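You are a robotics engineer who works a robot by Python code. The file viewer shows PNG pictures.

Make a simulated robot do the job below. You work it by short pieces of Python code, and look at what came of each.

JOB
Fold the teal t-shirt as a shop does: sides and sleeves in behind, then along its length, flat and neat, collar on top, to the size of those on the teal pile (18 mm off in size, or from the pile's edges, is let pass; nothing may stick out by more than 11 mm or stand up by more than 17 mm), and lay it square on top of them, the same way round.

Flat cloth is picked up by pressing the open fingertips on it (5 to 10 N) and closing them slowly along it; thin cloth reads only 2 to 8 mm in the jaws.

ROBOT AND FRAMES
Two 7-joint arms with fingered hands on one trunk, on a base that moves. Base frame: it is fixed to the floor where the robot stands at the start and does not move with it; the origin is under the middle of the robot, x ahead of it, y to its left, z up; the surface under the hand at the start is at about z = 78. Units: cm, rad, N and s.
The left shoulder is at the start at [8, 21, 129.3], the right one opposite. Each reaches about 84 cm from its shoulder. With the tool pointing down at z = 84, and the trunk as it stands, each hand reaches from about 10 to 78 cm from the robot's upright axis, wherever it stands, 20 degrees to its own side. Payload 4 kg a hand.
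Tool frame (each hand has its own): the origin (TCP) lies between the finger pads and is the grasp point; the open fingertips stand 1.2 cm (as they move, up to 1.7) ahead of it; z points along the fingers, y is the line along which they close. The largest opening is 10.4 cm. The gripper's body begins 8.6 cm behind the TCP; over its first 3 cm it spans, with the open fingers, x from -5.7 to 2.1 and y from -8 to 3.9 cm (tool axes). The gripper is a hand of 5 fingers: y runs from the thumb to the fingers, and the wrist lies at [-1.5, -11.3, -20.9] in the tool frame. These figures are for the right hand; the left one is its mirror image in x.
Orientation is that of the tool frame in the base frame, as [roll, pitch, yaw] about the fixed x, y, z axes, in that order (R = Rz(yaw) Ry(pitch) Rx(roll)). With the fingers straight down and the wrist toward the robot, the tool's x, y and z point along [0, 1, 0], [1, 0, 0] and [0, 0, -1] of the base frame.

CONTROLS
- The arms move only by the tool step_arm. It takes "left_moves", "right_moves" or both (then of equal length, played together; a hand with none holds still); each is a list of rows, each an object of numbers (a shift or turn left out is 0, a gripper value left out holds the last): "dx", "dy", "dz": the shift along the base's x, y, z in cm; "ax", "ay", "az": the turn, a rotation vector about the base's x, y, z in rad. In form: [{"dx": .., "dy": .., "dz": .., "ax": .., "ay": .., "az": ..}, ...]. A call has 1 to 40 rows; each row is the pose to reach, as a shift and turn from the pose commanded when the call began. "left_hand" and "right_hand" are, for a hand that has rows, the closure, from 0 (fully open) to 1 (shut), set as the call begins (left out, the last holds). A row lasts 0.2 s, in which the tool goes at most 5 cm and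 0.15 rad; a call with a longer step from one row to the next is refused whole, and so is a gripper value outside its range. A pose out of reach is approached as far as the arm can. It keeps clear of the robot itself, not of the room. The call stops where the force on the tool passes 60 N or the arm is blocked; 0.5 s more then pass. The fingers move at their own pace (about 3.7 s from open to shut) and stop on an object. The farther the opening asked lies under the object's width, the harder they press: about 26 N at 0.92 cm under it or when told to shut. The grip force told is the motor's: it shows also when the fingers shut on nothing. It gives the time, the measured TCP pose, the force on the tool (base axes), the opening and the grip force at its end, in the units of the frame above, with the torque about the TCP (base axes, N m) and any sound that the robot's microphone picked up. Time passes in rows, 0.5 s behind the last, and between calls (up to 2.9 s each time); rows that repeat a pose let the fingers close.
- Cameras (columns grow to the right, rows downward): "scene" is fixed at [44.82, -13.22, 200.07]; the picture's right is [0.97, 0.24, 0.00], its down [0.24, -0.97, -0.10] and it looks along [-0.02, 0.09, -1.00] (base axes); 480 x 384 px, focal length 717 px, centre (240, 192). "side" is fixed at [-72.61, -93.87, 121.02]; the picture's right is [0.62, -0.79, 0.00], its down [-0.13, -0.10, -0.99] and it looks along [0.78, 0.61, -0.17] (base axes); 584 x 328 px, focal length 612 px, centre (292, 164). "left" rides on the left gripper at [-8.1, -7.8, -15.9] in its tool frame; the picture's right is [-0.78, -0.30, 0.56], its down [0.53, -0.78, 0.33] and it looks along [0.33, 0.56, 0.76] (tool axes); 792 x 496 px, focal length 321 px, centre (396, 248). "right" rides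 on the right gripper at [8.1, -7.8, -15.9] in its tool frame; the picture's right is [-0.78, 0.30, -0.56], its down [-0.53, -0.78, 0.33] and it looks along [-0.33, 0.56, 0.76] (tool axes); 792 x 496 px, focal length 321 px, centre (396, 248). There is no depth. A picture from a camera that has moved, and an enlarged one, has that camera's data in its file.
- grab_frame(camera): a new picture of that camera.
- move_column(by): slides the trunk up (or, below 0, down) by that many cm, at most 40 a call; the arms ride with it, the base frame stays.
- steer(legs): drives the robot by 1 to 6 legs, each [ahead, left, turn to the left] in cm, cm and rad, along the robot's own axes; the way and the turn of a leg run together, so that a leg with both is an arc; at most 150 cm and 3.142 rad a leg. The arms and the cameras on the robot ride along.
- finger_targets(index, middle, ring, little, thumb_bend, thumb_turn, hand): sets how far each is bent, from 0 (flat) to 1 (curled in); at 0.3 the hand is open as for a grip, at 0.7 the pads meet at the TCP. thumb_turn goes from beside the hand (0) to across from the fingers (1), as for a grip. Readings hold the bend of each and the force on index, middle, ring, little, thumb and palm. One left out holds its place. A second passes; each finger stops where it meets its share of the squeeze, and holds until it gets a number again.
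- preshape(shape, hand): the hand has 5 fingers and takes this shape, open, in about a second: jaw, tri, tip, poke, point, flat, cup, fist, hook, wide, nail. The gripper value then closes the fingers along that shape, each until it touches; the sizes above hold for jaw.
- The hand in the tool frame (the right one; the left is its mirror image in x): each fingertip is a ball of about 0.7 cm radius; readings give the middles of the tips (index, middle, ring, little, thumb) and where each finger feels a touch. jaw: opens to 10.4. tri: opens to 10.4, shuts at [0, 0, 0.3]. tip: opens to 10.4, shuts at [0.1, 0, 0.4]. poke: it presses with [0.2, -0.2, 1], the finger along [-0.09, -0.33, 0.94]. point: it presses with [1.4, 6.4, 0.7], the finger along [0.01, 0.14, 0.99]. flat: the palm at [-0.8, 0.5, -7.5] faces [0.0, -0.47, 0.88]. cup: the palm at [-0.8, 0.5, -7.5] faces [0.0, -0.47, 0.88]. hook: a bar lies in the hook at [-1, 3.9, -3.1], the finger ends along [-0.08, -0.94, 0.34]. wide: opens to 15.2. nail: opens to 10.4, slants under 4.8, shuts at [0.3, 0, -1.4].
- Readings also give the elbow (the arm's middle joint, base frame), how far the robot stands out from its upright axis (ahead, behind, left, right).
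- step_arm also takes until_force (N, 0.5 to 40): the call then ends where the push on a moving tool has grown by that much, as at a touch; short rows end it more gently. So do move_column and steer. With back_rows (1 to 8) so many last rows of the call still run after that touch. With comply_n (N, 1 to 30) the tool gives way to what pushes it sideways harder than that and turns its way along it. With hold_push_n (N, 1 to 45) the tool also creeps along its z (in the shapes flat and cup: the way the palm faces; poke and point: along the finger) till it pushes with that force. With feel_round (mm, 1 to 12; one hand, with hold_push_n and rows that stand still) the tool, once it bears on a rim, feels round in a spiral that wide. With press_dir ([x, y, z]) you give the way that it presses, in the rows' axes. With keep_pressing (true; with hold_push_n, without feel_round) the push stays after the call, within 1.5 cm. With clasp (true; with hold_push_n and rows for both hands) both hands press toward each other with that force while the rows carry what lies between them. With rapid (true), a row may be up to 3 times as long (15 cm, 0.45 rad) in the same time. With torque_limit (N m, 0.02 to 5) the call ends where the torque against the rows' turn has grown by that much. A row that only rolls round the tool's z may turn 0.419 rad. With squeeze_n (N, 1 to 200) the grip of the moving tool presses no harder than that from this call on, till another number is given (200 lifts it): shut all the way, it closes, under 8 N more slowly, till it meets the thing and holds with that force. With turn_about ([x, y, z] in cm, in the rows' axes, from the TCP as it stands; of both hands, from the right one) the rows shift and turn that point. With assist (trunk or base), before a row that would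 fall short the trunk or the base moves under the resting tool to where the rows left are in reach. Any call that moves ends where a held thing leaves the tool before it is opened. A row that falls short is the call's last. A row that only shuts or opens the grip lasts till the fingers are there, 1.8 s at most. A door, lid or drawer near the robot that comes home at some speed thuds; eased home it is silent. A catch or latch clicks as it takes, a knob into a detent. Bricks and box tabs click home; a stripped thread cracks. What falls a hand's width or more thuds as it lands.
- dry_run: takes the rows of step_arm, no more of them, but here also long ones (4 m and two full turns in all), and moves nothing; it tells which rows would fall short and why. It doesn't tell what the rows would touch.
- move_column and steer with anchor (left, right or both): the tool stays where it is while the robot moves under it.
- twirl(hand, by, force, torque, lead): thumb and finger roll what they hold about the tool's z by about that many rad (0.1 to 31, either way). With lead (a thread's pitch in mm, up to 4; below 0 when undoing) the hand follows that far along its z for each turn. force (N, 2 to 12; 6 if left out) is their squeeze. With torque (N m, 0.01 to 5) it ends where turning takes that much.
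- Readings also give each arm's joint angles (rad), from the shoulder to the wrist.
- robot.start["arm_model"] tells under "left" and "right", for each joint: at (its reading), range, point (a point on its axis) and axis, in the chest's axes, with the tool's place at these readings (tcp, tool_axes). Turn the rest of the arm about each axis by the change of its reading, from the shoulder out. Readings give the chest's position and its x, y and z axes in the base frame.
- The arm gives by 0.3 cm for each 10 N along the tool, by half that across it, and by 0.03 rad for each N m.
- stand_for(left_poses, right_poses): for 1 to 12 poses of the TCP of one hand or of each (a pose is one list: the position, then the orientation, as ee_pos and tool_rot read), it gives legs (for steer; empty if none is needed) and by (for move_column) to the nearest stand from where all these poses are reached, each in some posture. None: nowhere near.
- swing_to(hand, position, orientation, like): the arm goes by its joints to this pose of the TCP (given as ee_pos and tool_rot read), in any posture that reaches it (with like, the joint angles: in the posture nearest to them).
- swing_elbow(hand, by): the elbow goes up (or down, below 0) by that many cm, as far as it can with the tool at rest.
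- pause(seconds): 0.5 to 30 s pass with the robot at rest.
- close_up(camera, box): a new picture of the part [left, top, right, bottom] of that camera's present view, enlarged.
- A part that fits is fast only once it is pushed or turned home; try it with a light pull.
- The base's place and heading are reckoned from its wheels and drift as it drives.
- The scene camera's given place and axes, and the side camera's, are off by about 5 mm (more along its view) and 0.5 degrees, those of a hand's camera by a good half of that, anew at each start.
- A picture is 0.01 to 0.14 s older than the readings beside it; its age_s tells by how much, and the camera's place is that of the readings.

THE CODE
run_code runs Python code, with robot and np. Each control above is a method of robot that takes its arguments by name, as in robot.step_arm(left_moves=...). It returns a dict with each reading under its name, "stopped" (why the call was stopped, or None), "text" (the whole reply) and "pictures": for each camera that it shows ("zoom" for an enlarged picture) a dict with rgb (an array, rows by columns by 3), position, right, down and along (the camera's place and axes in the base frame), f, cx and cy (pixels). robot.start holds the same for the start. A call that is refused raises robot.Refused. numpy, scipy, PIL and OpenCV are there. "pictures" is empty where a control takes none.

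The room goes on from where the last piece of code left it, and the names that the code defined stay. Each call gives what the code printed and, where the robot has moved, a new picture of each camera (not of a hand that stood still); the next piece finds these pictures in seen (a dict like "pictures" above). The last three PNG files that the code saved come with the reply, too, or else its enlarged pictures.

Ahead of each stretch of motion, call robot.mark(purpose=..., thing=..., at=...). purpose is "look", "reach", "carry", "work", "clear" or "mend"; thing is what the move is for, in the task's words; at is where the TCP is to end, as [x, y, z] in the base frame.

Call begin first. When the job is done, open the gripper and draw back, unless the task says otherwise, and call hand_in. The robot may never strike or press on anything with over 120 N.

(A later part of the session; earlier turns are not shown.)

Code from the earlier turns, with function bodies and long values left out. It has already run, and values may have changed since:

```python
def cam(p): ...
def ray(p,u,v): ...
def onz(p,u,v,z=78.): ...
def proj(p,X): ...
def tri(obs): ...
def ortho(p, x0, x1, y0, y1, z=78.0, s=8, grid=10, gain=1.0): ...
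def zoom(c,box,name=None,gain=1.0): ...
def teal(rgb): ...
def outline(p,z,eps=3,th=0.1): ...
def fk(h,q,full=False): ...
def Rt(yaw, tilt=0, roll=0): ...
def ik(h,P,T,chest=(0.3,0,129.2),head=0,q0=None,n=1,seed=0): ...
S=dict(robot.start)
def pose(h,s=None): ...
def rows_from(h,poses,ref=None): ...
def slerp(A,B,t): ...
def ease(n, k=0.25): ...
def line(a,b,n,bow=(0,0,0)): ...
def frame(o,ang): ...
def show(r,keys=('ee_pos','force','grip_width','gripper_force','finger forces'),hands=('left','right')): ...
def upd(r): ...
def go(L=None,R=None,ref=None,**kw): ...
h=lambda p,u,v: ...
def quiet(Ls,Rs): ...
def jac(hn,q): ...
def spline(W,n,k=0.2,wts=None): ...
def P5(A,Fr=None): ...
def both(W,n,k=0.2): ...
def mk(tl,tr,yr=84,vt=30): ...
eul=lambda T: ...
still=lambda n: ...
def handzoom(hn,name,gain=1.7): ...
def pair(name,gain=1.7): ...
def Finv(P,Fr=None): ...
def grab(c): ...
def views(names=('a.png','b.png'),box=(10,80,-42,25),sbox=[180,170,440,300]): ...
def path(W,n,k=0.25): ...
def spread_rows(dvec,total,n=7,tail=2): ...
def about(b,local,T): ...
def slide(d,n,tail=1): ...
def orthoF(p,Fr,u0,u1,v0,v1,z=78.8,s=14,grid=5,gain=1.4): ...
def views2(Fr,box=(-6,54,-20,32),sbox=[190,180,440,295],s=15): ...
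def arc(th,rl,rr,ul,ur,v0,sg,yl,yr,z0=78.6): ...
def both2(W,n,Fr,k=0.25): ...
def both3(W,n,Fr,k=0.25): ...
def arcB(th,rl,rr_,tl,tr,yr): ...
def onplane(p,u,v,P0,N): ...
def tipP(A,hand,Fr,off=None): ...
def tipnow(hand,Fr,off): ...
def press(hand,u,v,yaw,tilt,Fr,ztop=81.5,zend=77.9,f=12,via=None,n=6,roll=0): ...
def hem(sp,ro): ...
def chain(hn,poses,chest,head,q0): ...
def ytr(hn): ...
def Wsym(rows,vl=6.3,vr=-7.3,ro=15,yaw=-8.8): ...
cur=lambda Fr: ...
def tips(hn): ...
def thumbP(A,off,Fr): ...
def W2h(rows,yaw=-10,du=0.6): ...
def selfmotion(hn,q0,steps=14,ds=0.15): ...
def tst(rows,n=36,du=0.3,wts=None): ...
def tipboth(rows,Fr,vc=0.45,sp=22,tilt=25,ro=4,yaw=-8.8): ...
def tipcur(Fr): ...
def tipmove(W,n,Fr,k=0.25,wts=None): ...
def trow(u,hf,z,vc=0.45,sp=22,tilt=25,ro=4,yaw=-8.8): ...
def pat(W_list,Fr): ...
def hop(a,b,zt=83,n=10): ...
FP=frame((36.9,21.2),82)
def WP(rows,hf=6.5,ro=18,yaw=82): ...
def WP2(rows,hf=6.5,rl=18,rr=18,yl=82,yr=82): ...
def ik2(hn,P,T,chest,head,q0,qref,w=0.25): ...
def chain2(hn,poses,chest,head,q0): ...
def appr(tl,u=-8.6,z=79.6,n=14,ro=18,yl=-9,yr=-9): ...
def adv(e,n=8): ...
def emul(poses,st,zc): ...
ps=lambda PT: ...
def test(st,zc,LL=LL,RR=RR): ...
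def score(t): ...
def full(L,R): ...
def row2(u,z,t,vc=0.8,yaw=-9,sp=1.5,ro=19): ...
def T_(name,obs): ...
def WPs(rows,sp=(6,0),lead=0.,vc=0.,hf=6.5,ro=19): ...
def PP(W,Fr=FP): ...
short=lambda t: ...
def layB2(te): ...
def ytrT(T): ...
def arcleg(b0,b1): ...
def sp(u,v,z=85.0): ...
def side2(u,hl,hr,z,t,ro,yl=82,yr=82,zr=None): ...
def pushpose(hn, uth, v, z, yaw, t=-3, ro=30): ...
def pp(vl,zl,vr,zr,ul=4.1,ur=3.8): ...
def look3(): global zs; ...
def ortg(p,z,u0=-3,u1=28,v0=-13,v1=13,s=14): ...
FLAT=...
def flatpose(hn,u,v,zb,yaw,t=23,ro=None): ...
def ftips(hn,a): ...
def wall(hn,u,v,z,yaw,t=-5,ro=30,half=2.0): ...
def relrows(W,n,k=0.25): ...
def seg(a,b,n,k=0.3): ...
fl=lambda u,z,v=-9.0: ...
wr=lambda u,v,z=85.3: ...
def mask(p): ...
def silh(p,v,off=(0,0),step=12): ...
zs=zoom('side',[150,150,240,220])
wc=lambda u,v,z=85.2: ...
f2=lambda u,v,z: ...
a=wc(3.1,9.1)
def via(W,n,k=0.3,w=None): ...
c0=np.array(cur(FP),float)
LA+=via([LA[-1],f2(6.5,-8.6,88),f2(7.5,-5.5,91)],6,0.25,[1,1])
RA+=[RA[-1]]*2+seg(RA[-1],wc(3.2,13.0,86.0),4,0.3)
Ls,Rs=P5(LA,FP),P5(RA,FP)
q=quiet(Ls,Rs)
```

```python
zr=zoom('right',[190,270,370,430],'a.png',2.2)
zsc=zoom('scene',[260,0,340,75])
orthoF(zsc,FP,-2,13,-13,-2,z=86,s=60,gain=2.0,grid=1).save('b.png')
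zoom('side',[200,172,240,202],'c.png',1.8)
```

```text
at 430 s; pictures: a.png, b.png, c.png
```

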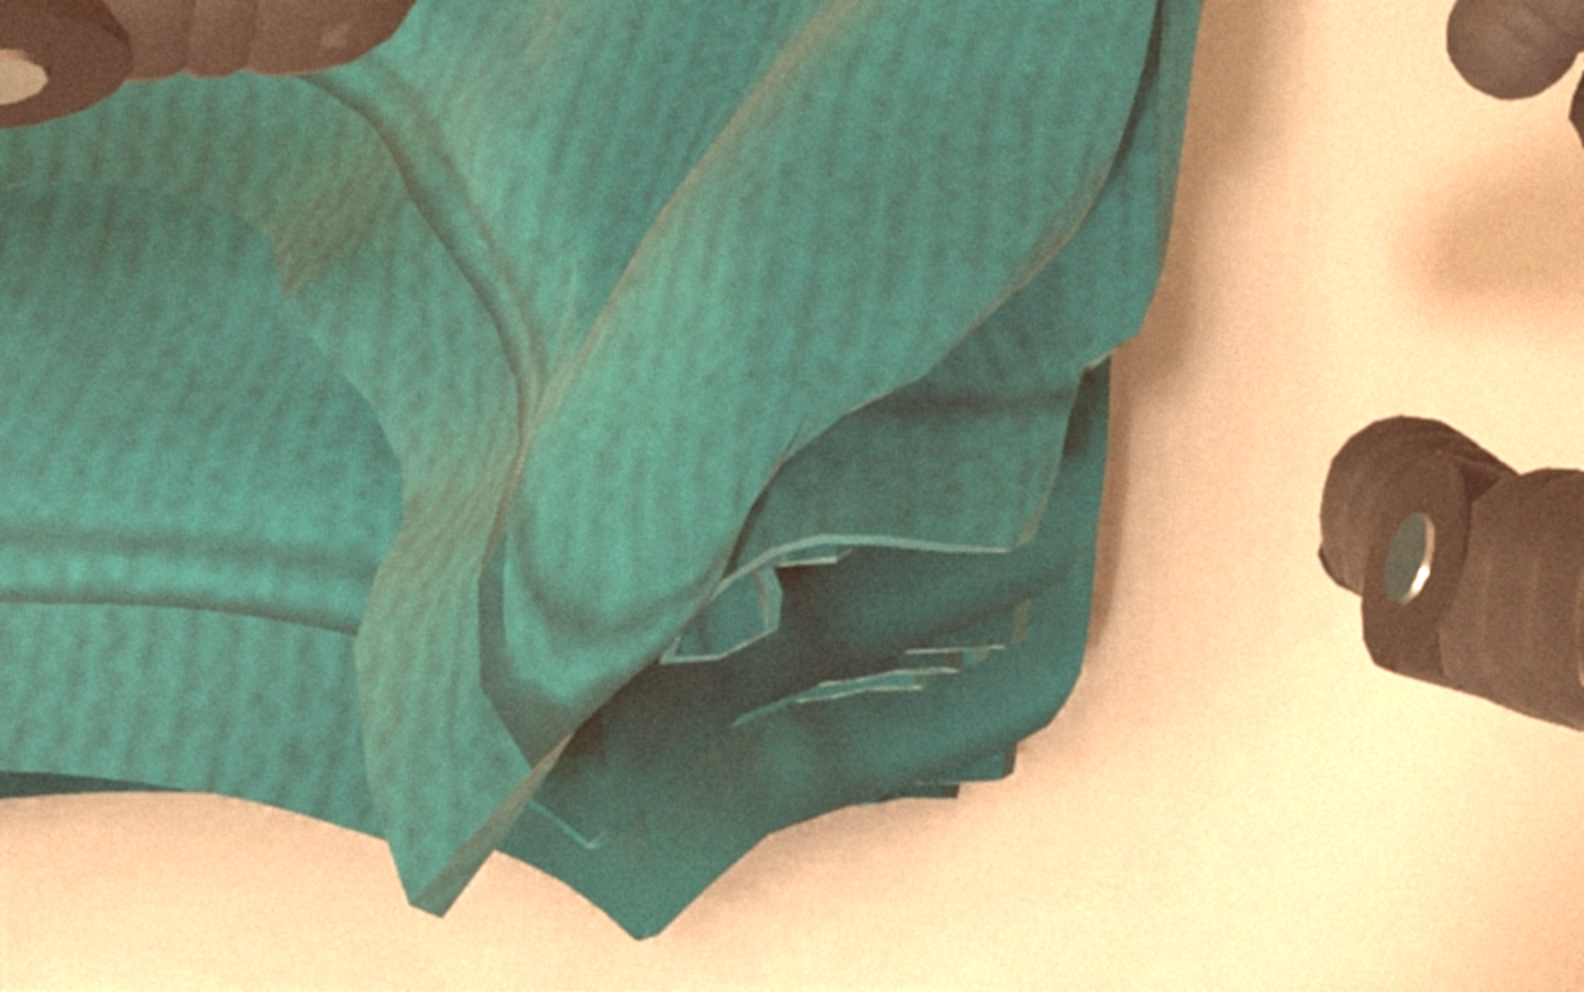

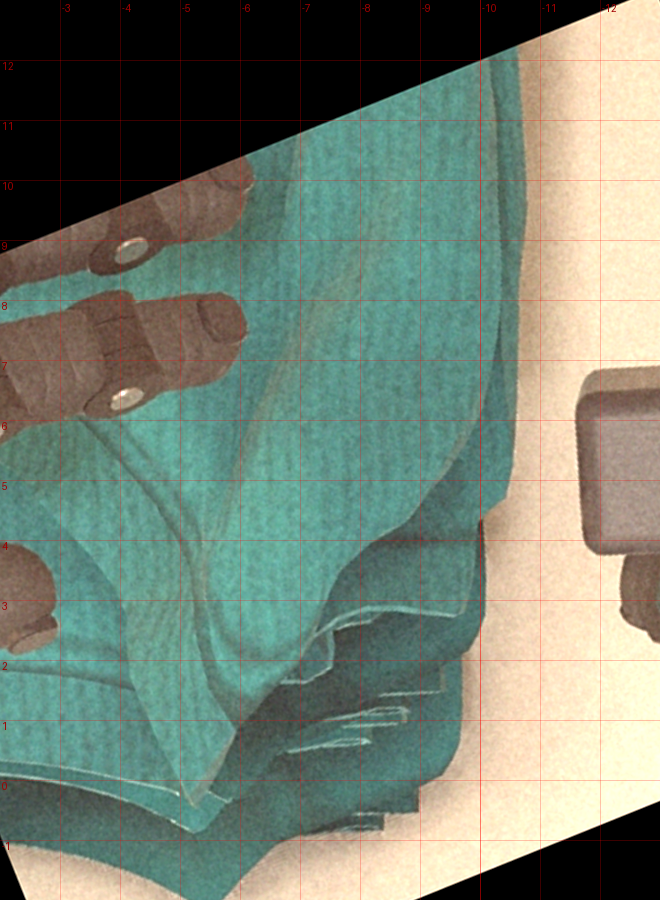

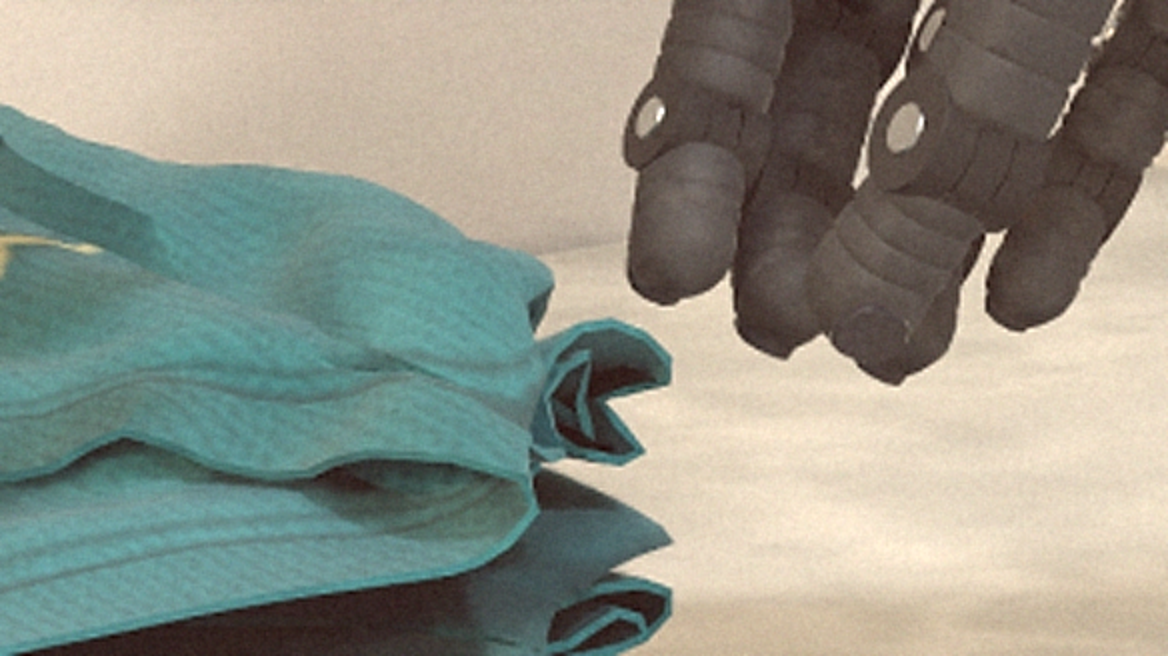

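```python
FLAT['left']=np.array(S['left_fingertips']);print(FLAT['left'].tolist())
c0=np.array(cur(FP),float)
LA=via([c0[:6],f2(4.0,-6.3,88.2),f2(3.8,-6.3,84.3)],10,0.25,[1,1]);LA+=[LA[-1]]
LA+=seg(LA[-1],f2(3.1,-7.9,84.2),7,0.25);LA+=[LA[-1]]*2
LA+=via([LA[-1],f2(3.1,-7.9,87.5),f2(5.5,-3,91.5)],8,0.25,[1,1.2])
RA=seg(c0[6:],wc(2.9,10.15,85.25),9,0.3);RA+=[RA[-1]]*13;RA+=seg(RA[-1],wc(3.2,13.0,86.0),6,0.3)
print(len(LA),len(RA))
Ls,Rs=P5(LA,FP),P5(RA,FP)
q=quiet(Ls,Rs);print(q)
if q.startswith('every'):
    robot.mark(purpose='work',thing='teal t-shirt (smooth the right shoulder outward)',at=Ls[18][0].tolist())
    go(Ls,Rs)
    zr=zoom('right',[170,250,370,430],'a.png',2.2)
    zsc=zoom('scene',[260,0,340,75])
    orthoF(zsc,FP,-2,13,-13,-2,z=86,s=60,gain=2.0,grid=1).save('b.png')
    zoom('side',[150,165,240,220],'c.png',1.7)
```

```text
[[-1.23, 9.59, -2.4], [1.05, 10.59, -1.92], [3.32, 9.83, -2.4], [5.56, 7.6, -3.62], [-4.15, 5.58, -4.67]]
28 28
every row is in reach
t 436.3 stopped None chest [-2.92, 4.37, 119.47]
  left {'ee_pos': [31.89, 22.11, 87.36], 'force': [0.8, -0.2, -0.7], 'grip_width': 9.59, 'gripper_force': 0.1, 'finger forces': [0.1, 0.1, 0.0, 0.0, 0.0, 0.0]}
  right {'ee_pos': [51.36, 24.79, 86.03], 'force': [0.8, 2.4, 0.4], 'grip_width': 3.38, 'gripper_force': 0.1, 'finger forces': [0.0, 0.0, 0.0, 0.0, 0.0, 0.1]}
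at 436 s; pictures: scene, left, side, a.png, b.png, c.png
```

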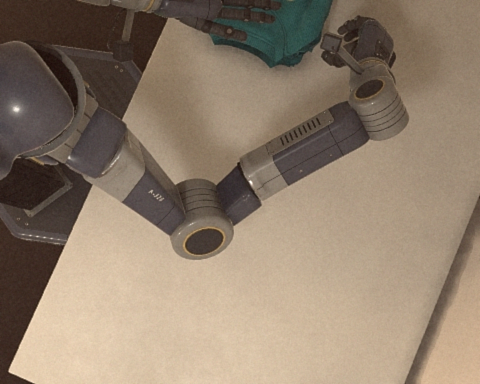

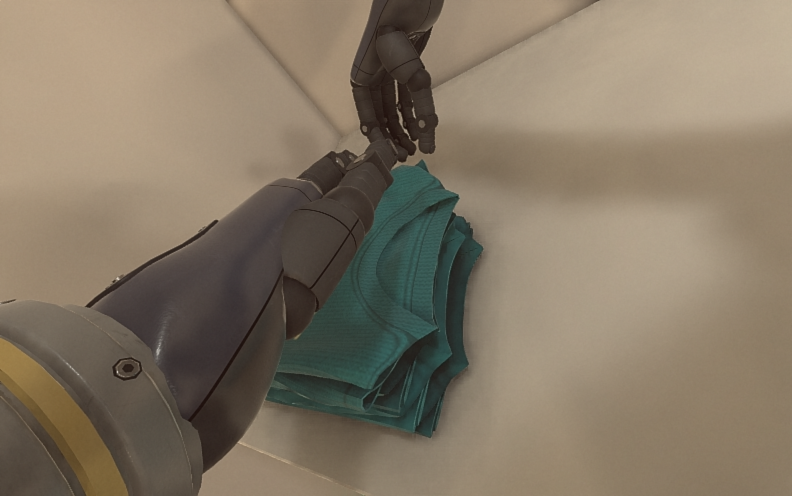

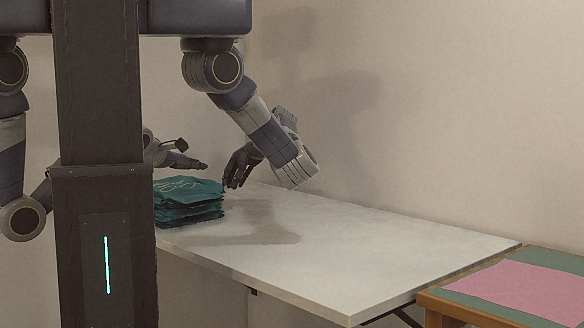

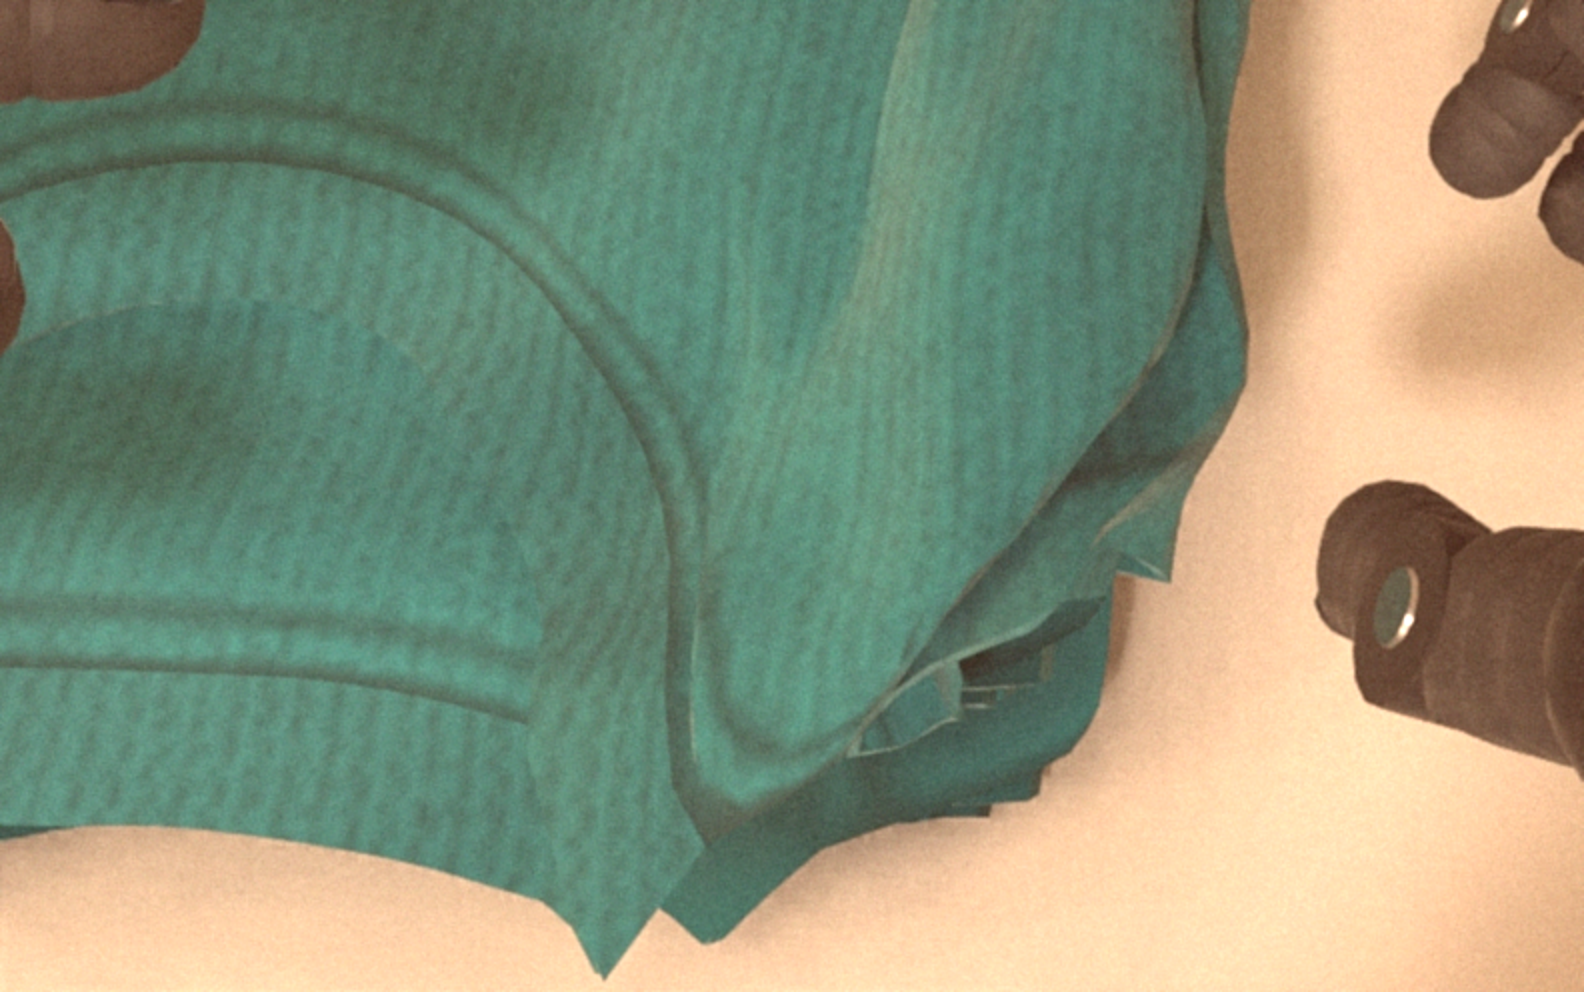

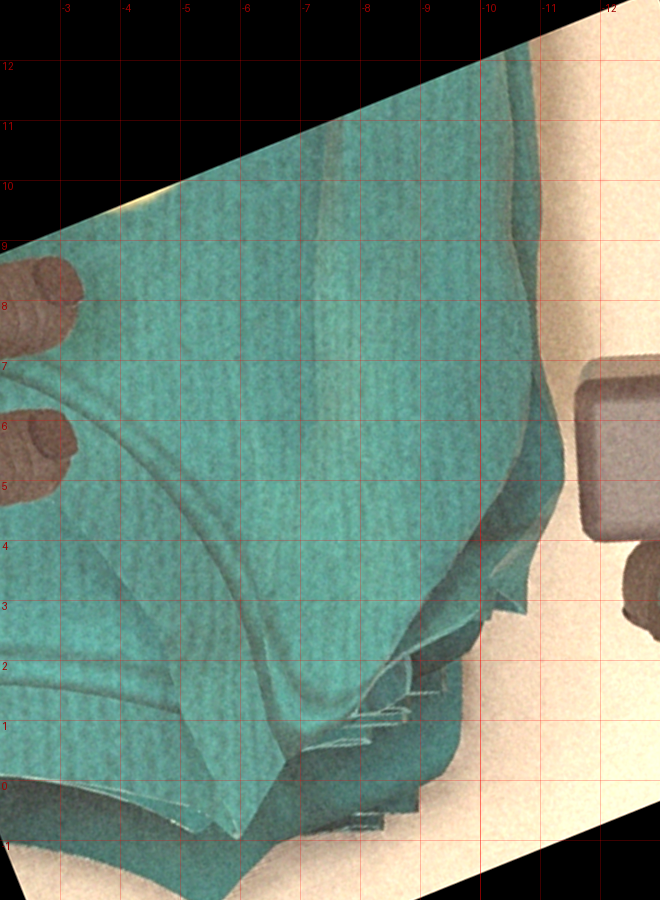

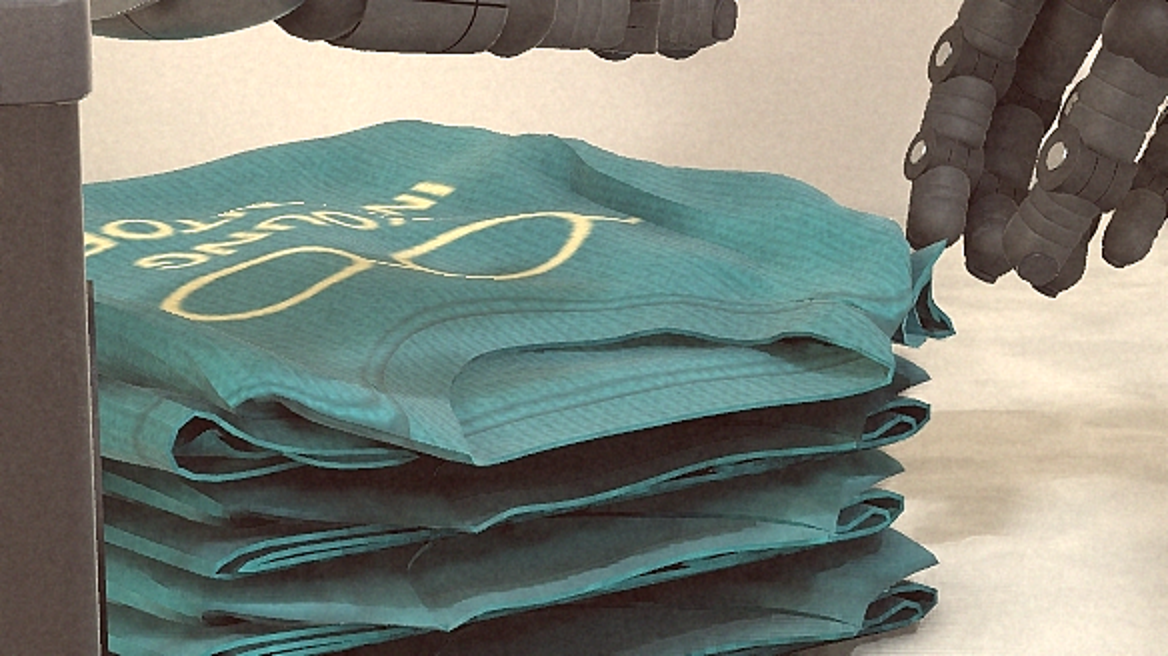

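```python
FLAT['left']=np.array(S['left_fingertips'])
c0=np.array(cur(FP),float)
f3=lambda u,v,z:flatpose('left',u,v,z,-4,17)
print(ftips('left',f3(6.0,-8.9,85)))
LA=via([c0[:6],f3(6.0,-8.6,88.6),f3(6.0,-8.9,84.2)],11,0.25,[1.2,1])
LA+=seg(LA[-1],f3(6.2,-7.5,84.2),6,0.25)
LA+=via([LA[-1],f3(6.4,-7.5,87.8),f3(9.5,-8.2,88.8),f3(12.6,-8.9,87.8),f3(12.8,-8.9,84.2)],11,0.2,[1,.6,.6,1.1])
LA+=seg(LA[-1],f3(12.8,-8.1,84.2),4,0.25)
LA+=via([LA[-1],f3(12.8,-8.0,88),f3(11,-1,92)],8,0.25,[1,1.5])
Ls=P5(LA,FP);print(len(Ls))
q=quiet(Ls,None);print(q)
def look4():
    global zs
    orthoF(zoom('scene',[170,0,350,110]),FP,-3,14,-14,14,z=85.5,s=40,gain=1.9,grid=1).save('a.png')
    zs=zoom('side',[150,165,240,220],'b.png',1.7)
    zoom('right',[0,40,440,450],'c.png',2.1)
if q.startswith('every'):
    robot.mark(purpose='mend',thing='teal t-shirt (slide its right edge back onto the pile)',at=Ls[16][0].tolist())
    go(Ls,None);look4()
```

```text
[[3.8, -7.9, 86.1], [6.0, -8.9, 85.7], [8.2, -7.9, 85.8], [10.4, -5.3, 86.1], [0.6, -3.6, 87.2]]
40
every row is in reach
t 444.9 stopped None chest [-2.91, 4.41, 119.42]
  left {'ee_pos': [29.8, 31.5, 87.83], 'force': [1.0, -0.8, 1.3], 'grip_width': 9.59, 'gripper_force': 0.1, 'finger forces': [0.1, 0.0, 0.0, 0.0, 0.0, 0.0]}
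  right {'ee_pos': [51.4, 24.77, 86.02], 'force': [1.1, 2.1, 0.3], 'grip_width': 3.38, 'gripper_force': 0.1, 'finger forces': [0.0, 0.0, 0.1, 0.0, 0.0, 0.0]}
at 445 s; pictures: scene, left, side, a.png, b.png, c.png
```

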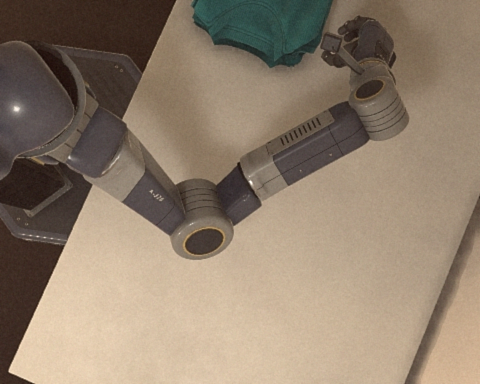

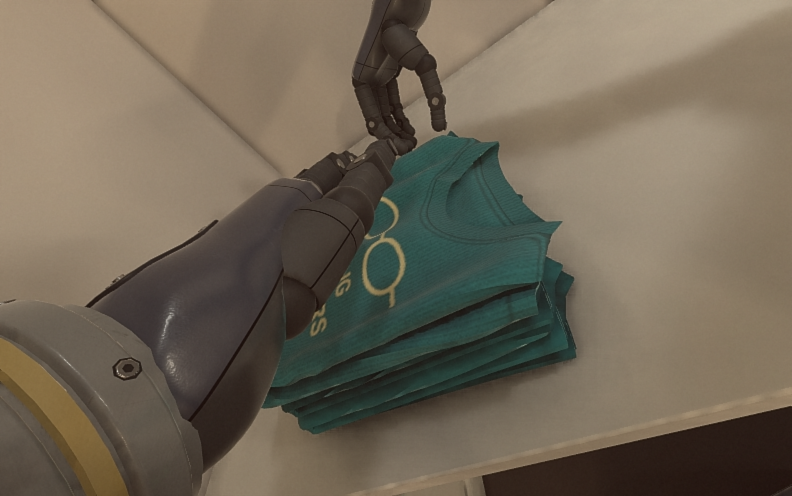

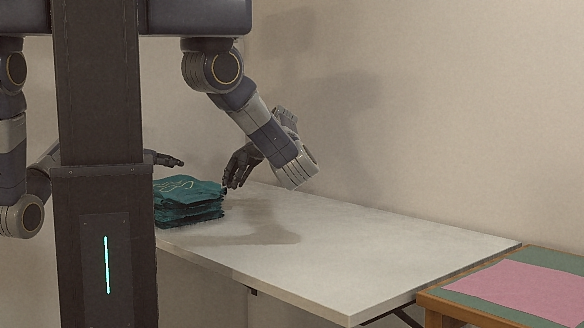

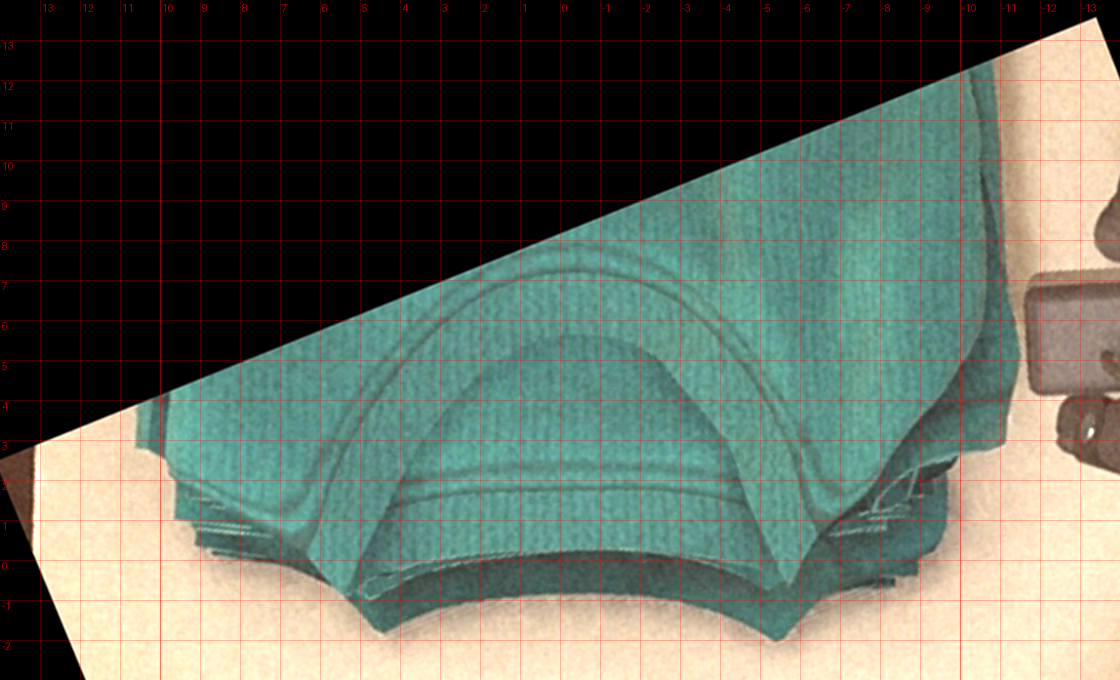

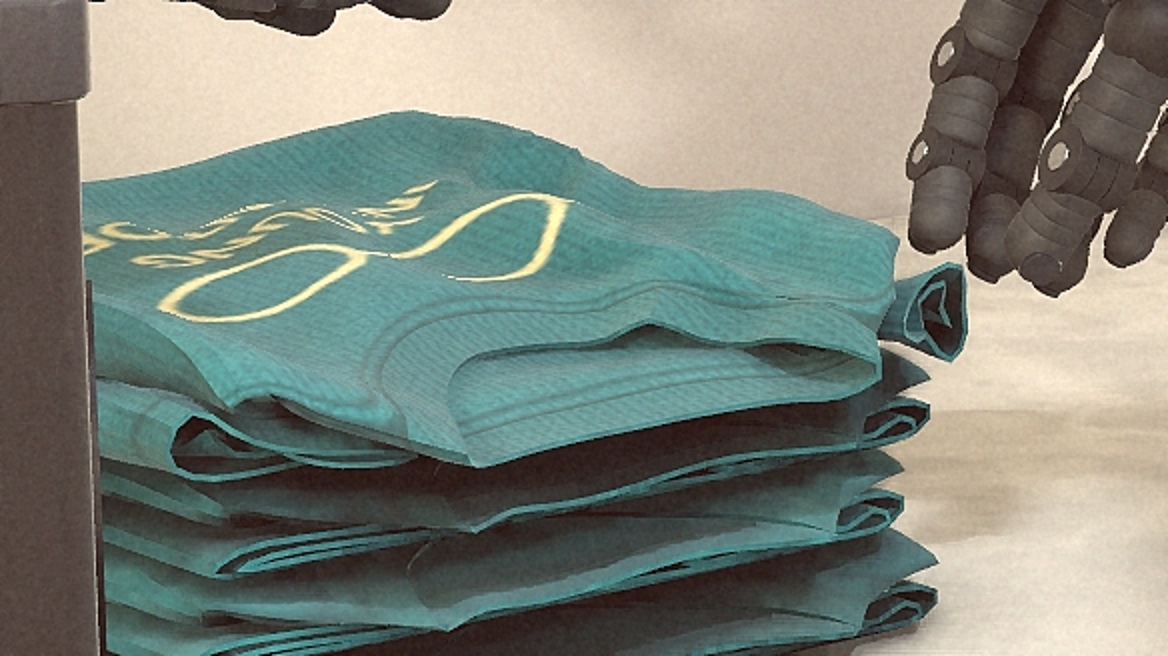

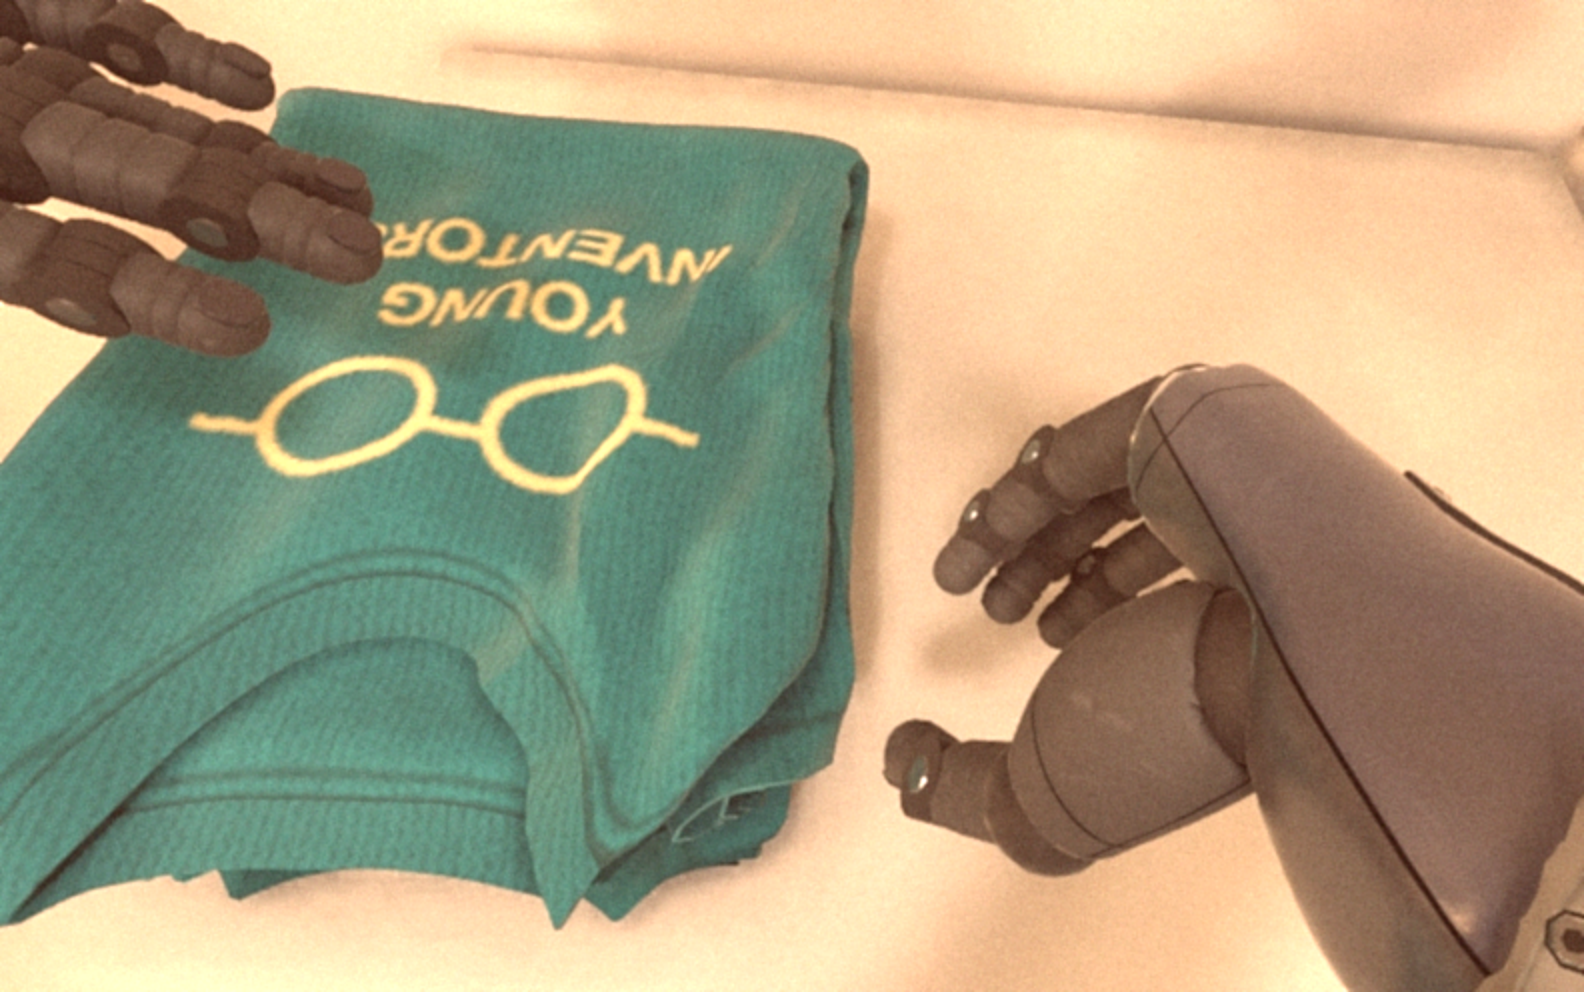

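```python
FLAT['left']=np.array(S['left_fingertips']);print(FLAT['left'].tolist())
def wallT(u,v,z,yaw=68,t=-5,ro=45):
    T=Rt(yaw,t,ro);P=FP(u,-v,z)-T@np.array(S['right_fingertips'][4]);return [*Finv(P,FP),yaw,t,ro]
a=wallT(3.2,9.0,84.9);print([Finv(FP(*a[:3])+Rt(*a[3:])@np.array(t),FP).tolist() for t in S['right_fingertips']])
f4=lambda u,v,z:flatpose('left',u,v,z,8,13)
print(ftips('left',f4(3.7,-8.6,85)))
c0=np.array(cur(FP),float)
RA=via([c0[6:],wallT(2.2,13.3,84.8),wallT(2.5,11.7,84.5),wallT(2.8,10.6,84.85),wallT(3.0,9.9,85.05),wallT(3.25,9.0,85.0)],16,0.25,[2.5,1.2,1.2,0.9,1.1])
LA=via([c0[:6],f4(6.5,-5,91),f4(3.8,-8.0,89.3)],13,0.3);LA+=[LA[-1]]*3
Ls,Rs=P5(LA,FP),P5(RA,FP)
q=quiet(Ls,Rs);print(q)
if q.startswith('every'):
    robot.mark(purpose='mend',thing='teal t-shirt (tuck the right hem corner in)',at=Rs[-1][0].tolist())
    go(Ls,Rs)
    for hn in ('left','right'): print(hn,[Finv(t,FP).tolist() for t in tips(hn)])
    orthoF(zoom('scene',[260,0,340,75]),FP,-2,13,-13,-2,z=86,s=60,gain=2.0,grid=1).save('a.png')
    zoom('side',[195,172,235,202],'b.png',1.8);zoom('right',[220,200,440,420],'c.png',2.2)
```

```text
[[-1.2, 9.63, -2.41], [1.05, 10.59, -1.92], [3.23, 9.44, -2.0], [5.56, 7.6, -3.62], [-4.15, 5.58, -4.67]]
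[[8.18, -9.76, 84.9], [7.72, -10.9, 83.7], [7.32, -12.23, 82.73], [7.02, -14.27, 82.52], [3.2, -9.0, 84.9]]
[[1.3, -8.2, 86.1], [3.7, -8.6, 85.7], [5.5, -6.9, 85.4], [7.2, -4.2, 86.4], [-2.6, -4.6, 87.6]]
every row is in reach
t 448.5 stopped None chest [-2.9, 4.37, 119.45]
  left {'ee_pos': [35.74, 21.3, 85.85], 'force': [0.8, -1.3, 1.3], 'grip_width': 9.59, 'gripper_force': 0.2, 'finger forces': [0.0, 0.0, 0.1, 0.0, 0.1, 0.1]}
  right {'ee_pos': [47.4, 25.43, 85.1], 'force': [0.7, 2.2, 0.7], 'grip_width': 3.38, 'gripper_force': 0.1, 'finger forces': [0.0, 0.1, 0.0, 0.0, 0.0, 0.0]}
left [[1.36, -7.6, 90.46], [3.78, -8.03, 90.05], [5.61, -6.46, 89.8], [7.33, -3.66, 90.73], [-2.56, -4.03, 91.93]]
right [[8.22, -9.74, 85.01], [7.76, -10.88, 83.81], [7.36, -12.22, 82.84], [7.05, -14.25, 82.64], [3.25, -8.96, 84.99]]
at 449 s; pictures: scene, right, left, side, a.png, b.png, c.png
```

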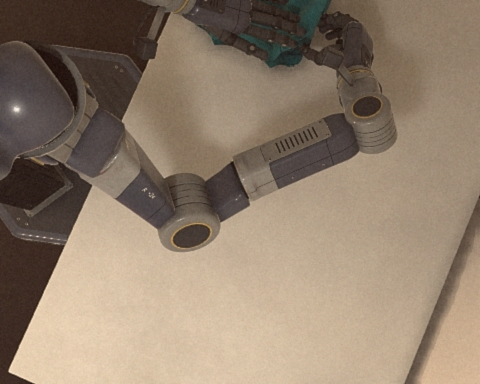

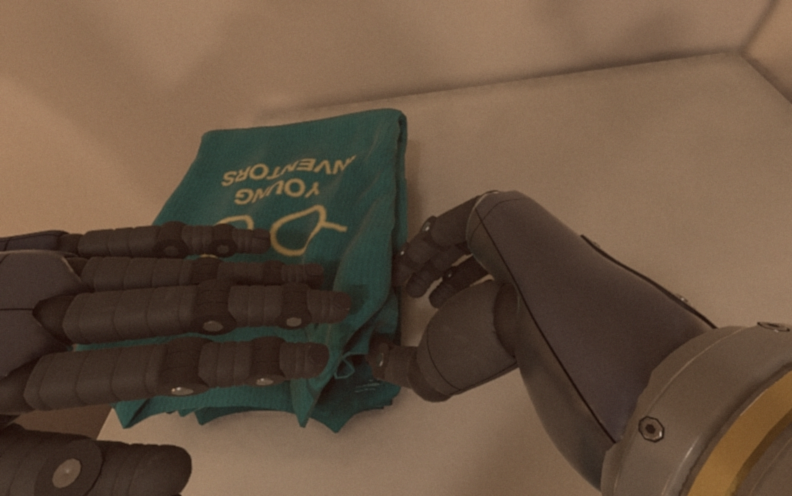

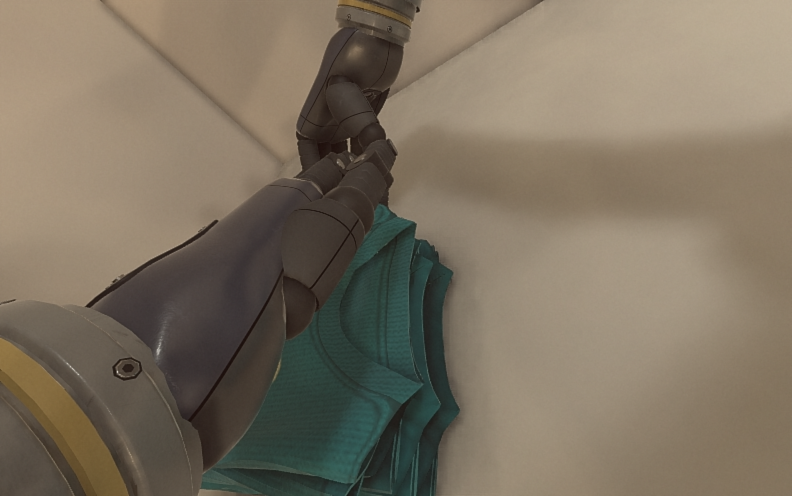

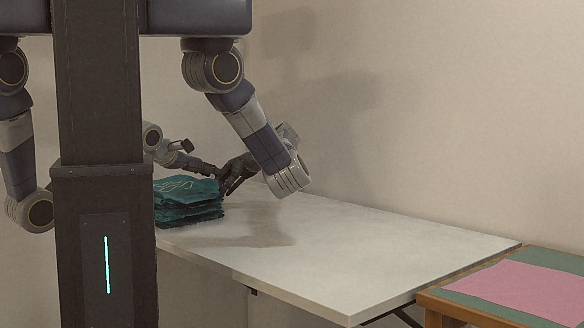

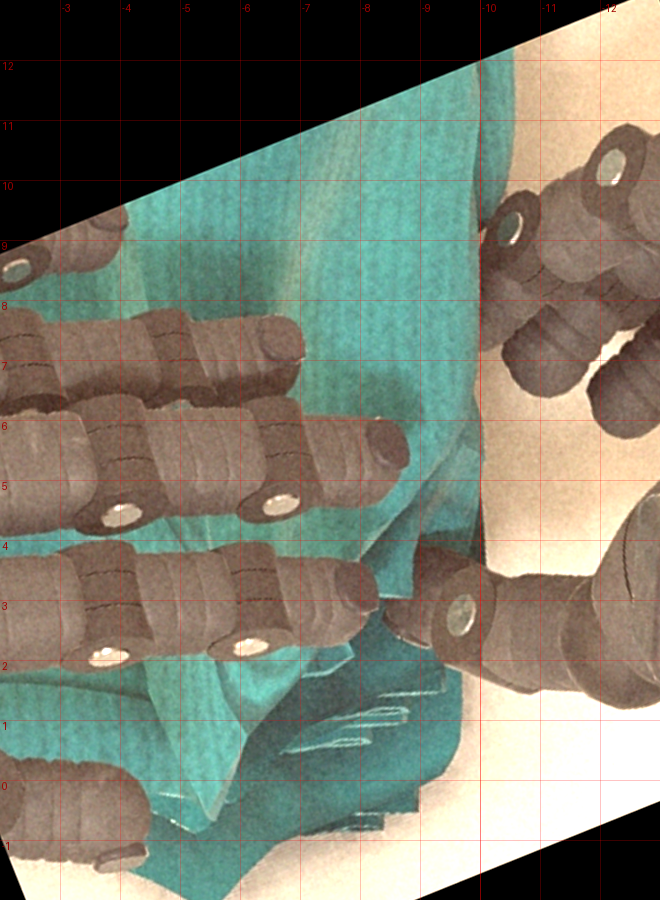

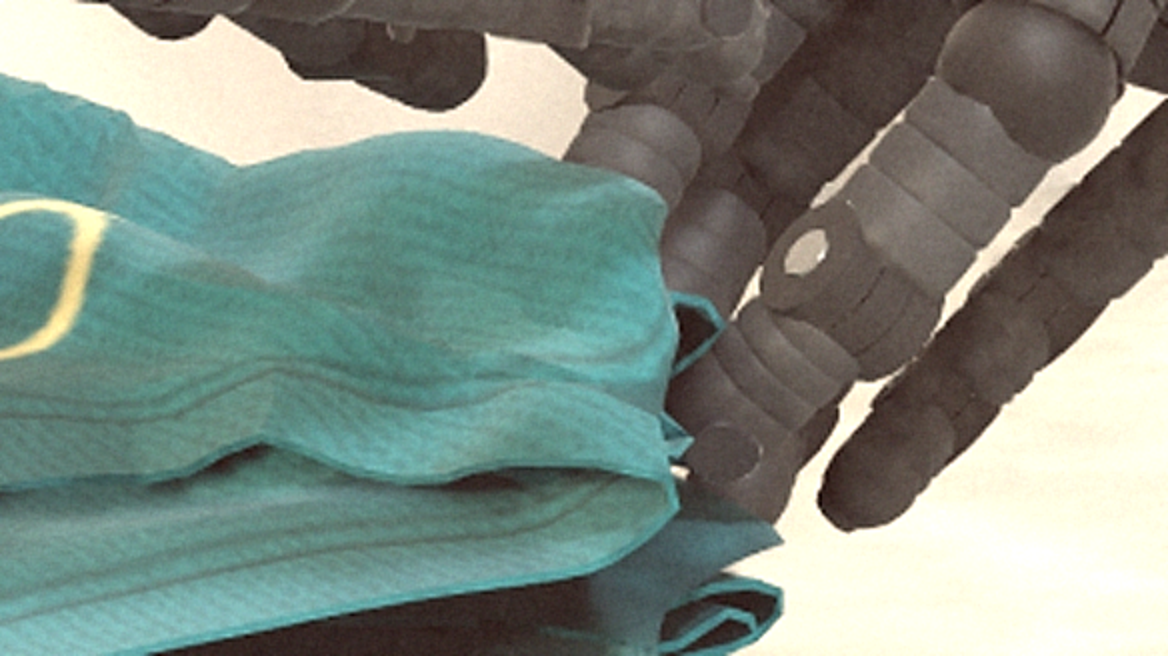

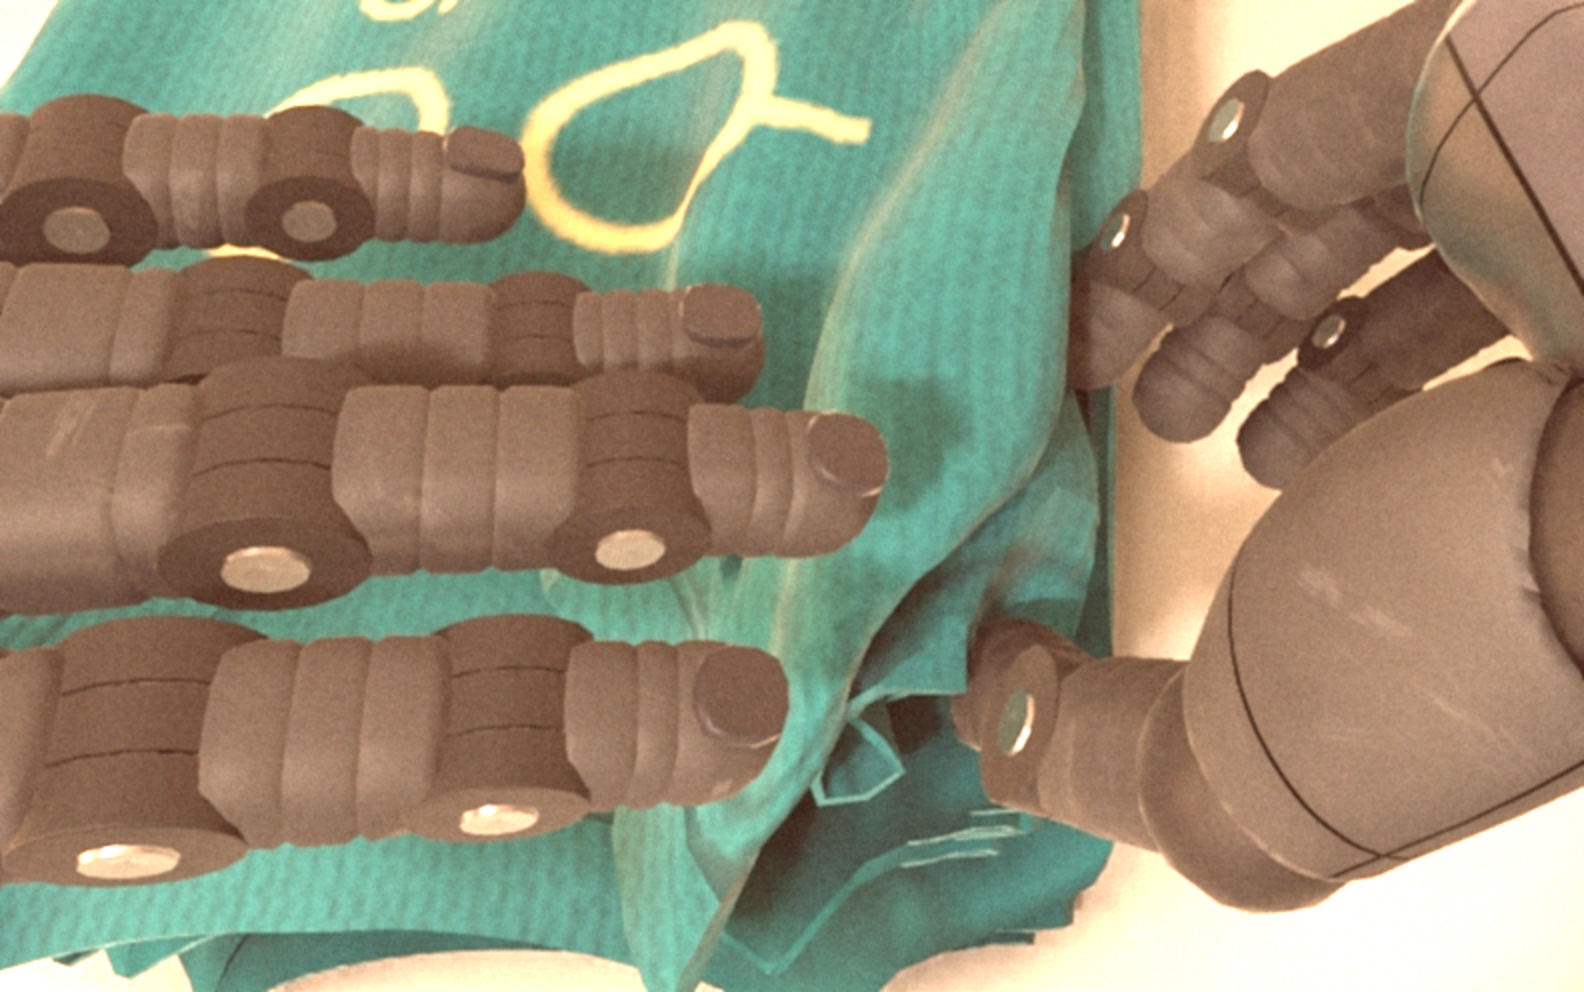

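```python
FLAT['left']=np.array(S['left_fingertips'])
f4=lambda u,v,z:flatpose('left',u,v,z,14,15,ro=1)
print(ftips('left',f4(6.1,-8.8,85)))
c0=np.array(cur(FP),float)
LA=via([c0[:6],f4(3.9,-8.1,87.5),f4(3.8,-8.2,83.9)],7,0.25,[1,1.3]);LA+=[LA[-1]]*2
RA=[c0[6:]]*3+seg(c0[6:],wallT(3.1,9.7,85.0),4,0.2);RA+=[RA[-1]]*2
LA+=via([LA[-1],f4(3.8,-8.4,86.0),f4(3.8,-8.9,86.0),f4(3.8,-8.9,83.9)],6,0.2,[1,0.4,1]);LA+=[LA[-1]]*2
RA+=[RA[-1]]*2+seg(RA[-1],wallT(3.1,10.3,85.0),3,0.2);RA+=[RA[-1]]*3
# second place: dent at u=6 while the left hand lifts, then crease
RA+=via([RA[-1],wallT(3.8,11.7,84.8),wallT(5.8,11.7,84.7),wallT(6.0,10.2,85.0),wallT(6.0,9.2,85.05)],9,0.2,[1,1,1,0.8])
LA+=[LA[-1]]*2+via([LA[-1],f4(4.0,-8.6,87.8),f4(6.1,-8.4,88.6)],7,0.25,[1,0.7])
LA+=seg(LA[-1],f4(6.1,-8.7,83.9),6,0.25);LA+=[LA[-1]]*2
RA+=[RA[-1]]*2+seg(RA[-1],wallT(6.0,10.15,85.05),4,0.2);RA+=[RA[-1]]*2
LA+=via([LA[-1],f4(6.1,-8.6,88),f4(8.5,-5.5,91)],6,0.25,[1,1])
RA+=[RA[-1]]*2+seg(RA[-1],wallT(7.0,12.6,85.0),4,0.3)
print(len(LA),len(RA))
Ls,Rs=P5(LA,FP),P5(RA,FP)
q=quiet(Ls,Rs);print(q)
if q.startswith('every'):
    robot.mark(purpose='mend',thing='teal t-shirt (crease the tucked right hem edge)',at=Ls[8][0].tolist())
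    go(Ls,Rs)
    orthoF(zoom('scene',[260,0,340,75]),FP,-2,13,-13,-2,z=86,s=60,gain=2.0,grid=1).save('a.png')
    zs=zoom('side',[150,165,240,220],'b.png',1.7);zoom('right',[130,130,440,496],'c.png',2.2)
```

```text
[[3.6, -8.7, 85.9], [6.1, -8.8, 85.7], [7.7, -7.0, 85.6], [9.0, -4.0, 86.6], [-0.8, -5.6, 87.0]]
40 40
every row is in reach
t 456.9 stopped None chest [-2.89, 4.41, 119.46]
  left {'ee_pos': [34.26, 25.51, 87.06], 'force': [1.7, -0.3, 0.3], 'grip_width': 0.0, 'gripper_force': 0.0, 'finger forces': [0.1, 0.0, 0.0, 0.0, 0.1, 0.0]}
  right {'ee_pos': [51.52, 28.66, 85.16], 'force': [0.8, 3.5, 0.9], 'grip_width': 3.4, 'gripper_force': 0.1, 'finger forces': [0.0, 0.0, 0.0, 0.1, 0.0, 0.0]}
at 457 s; pictures: scene, right, left, side, a.png, b.png, c.png
```

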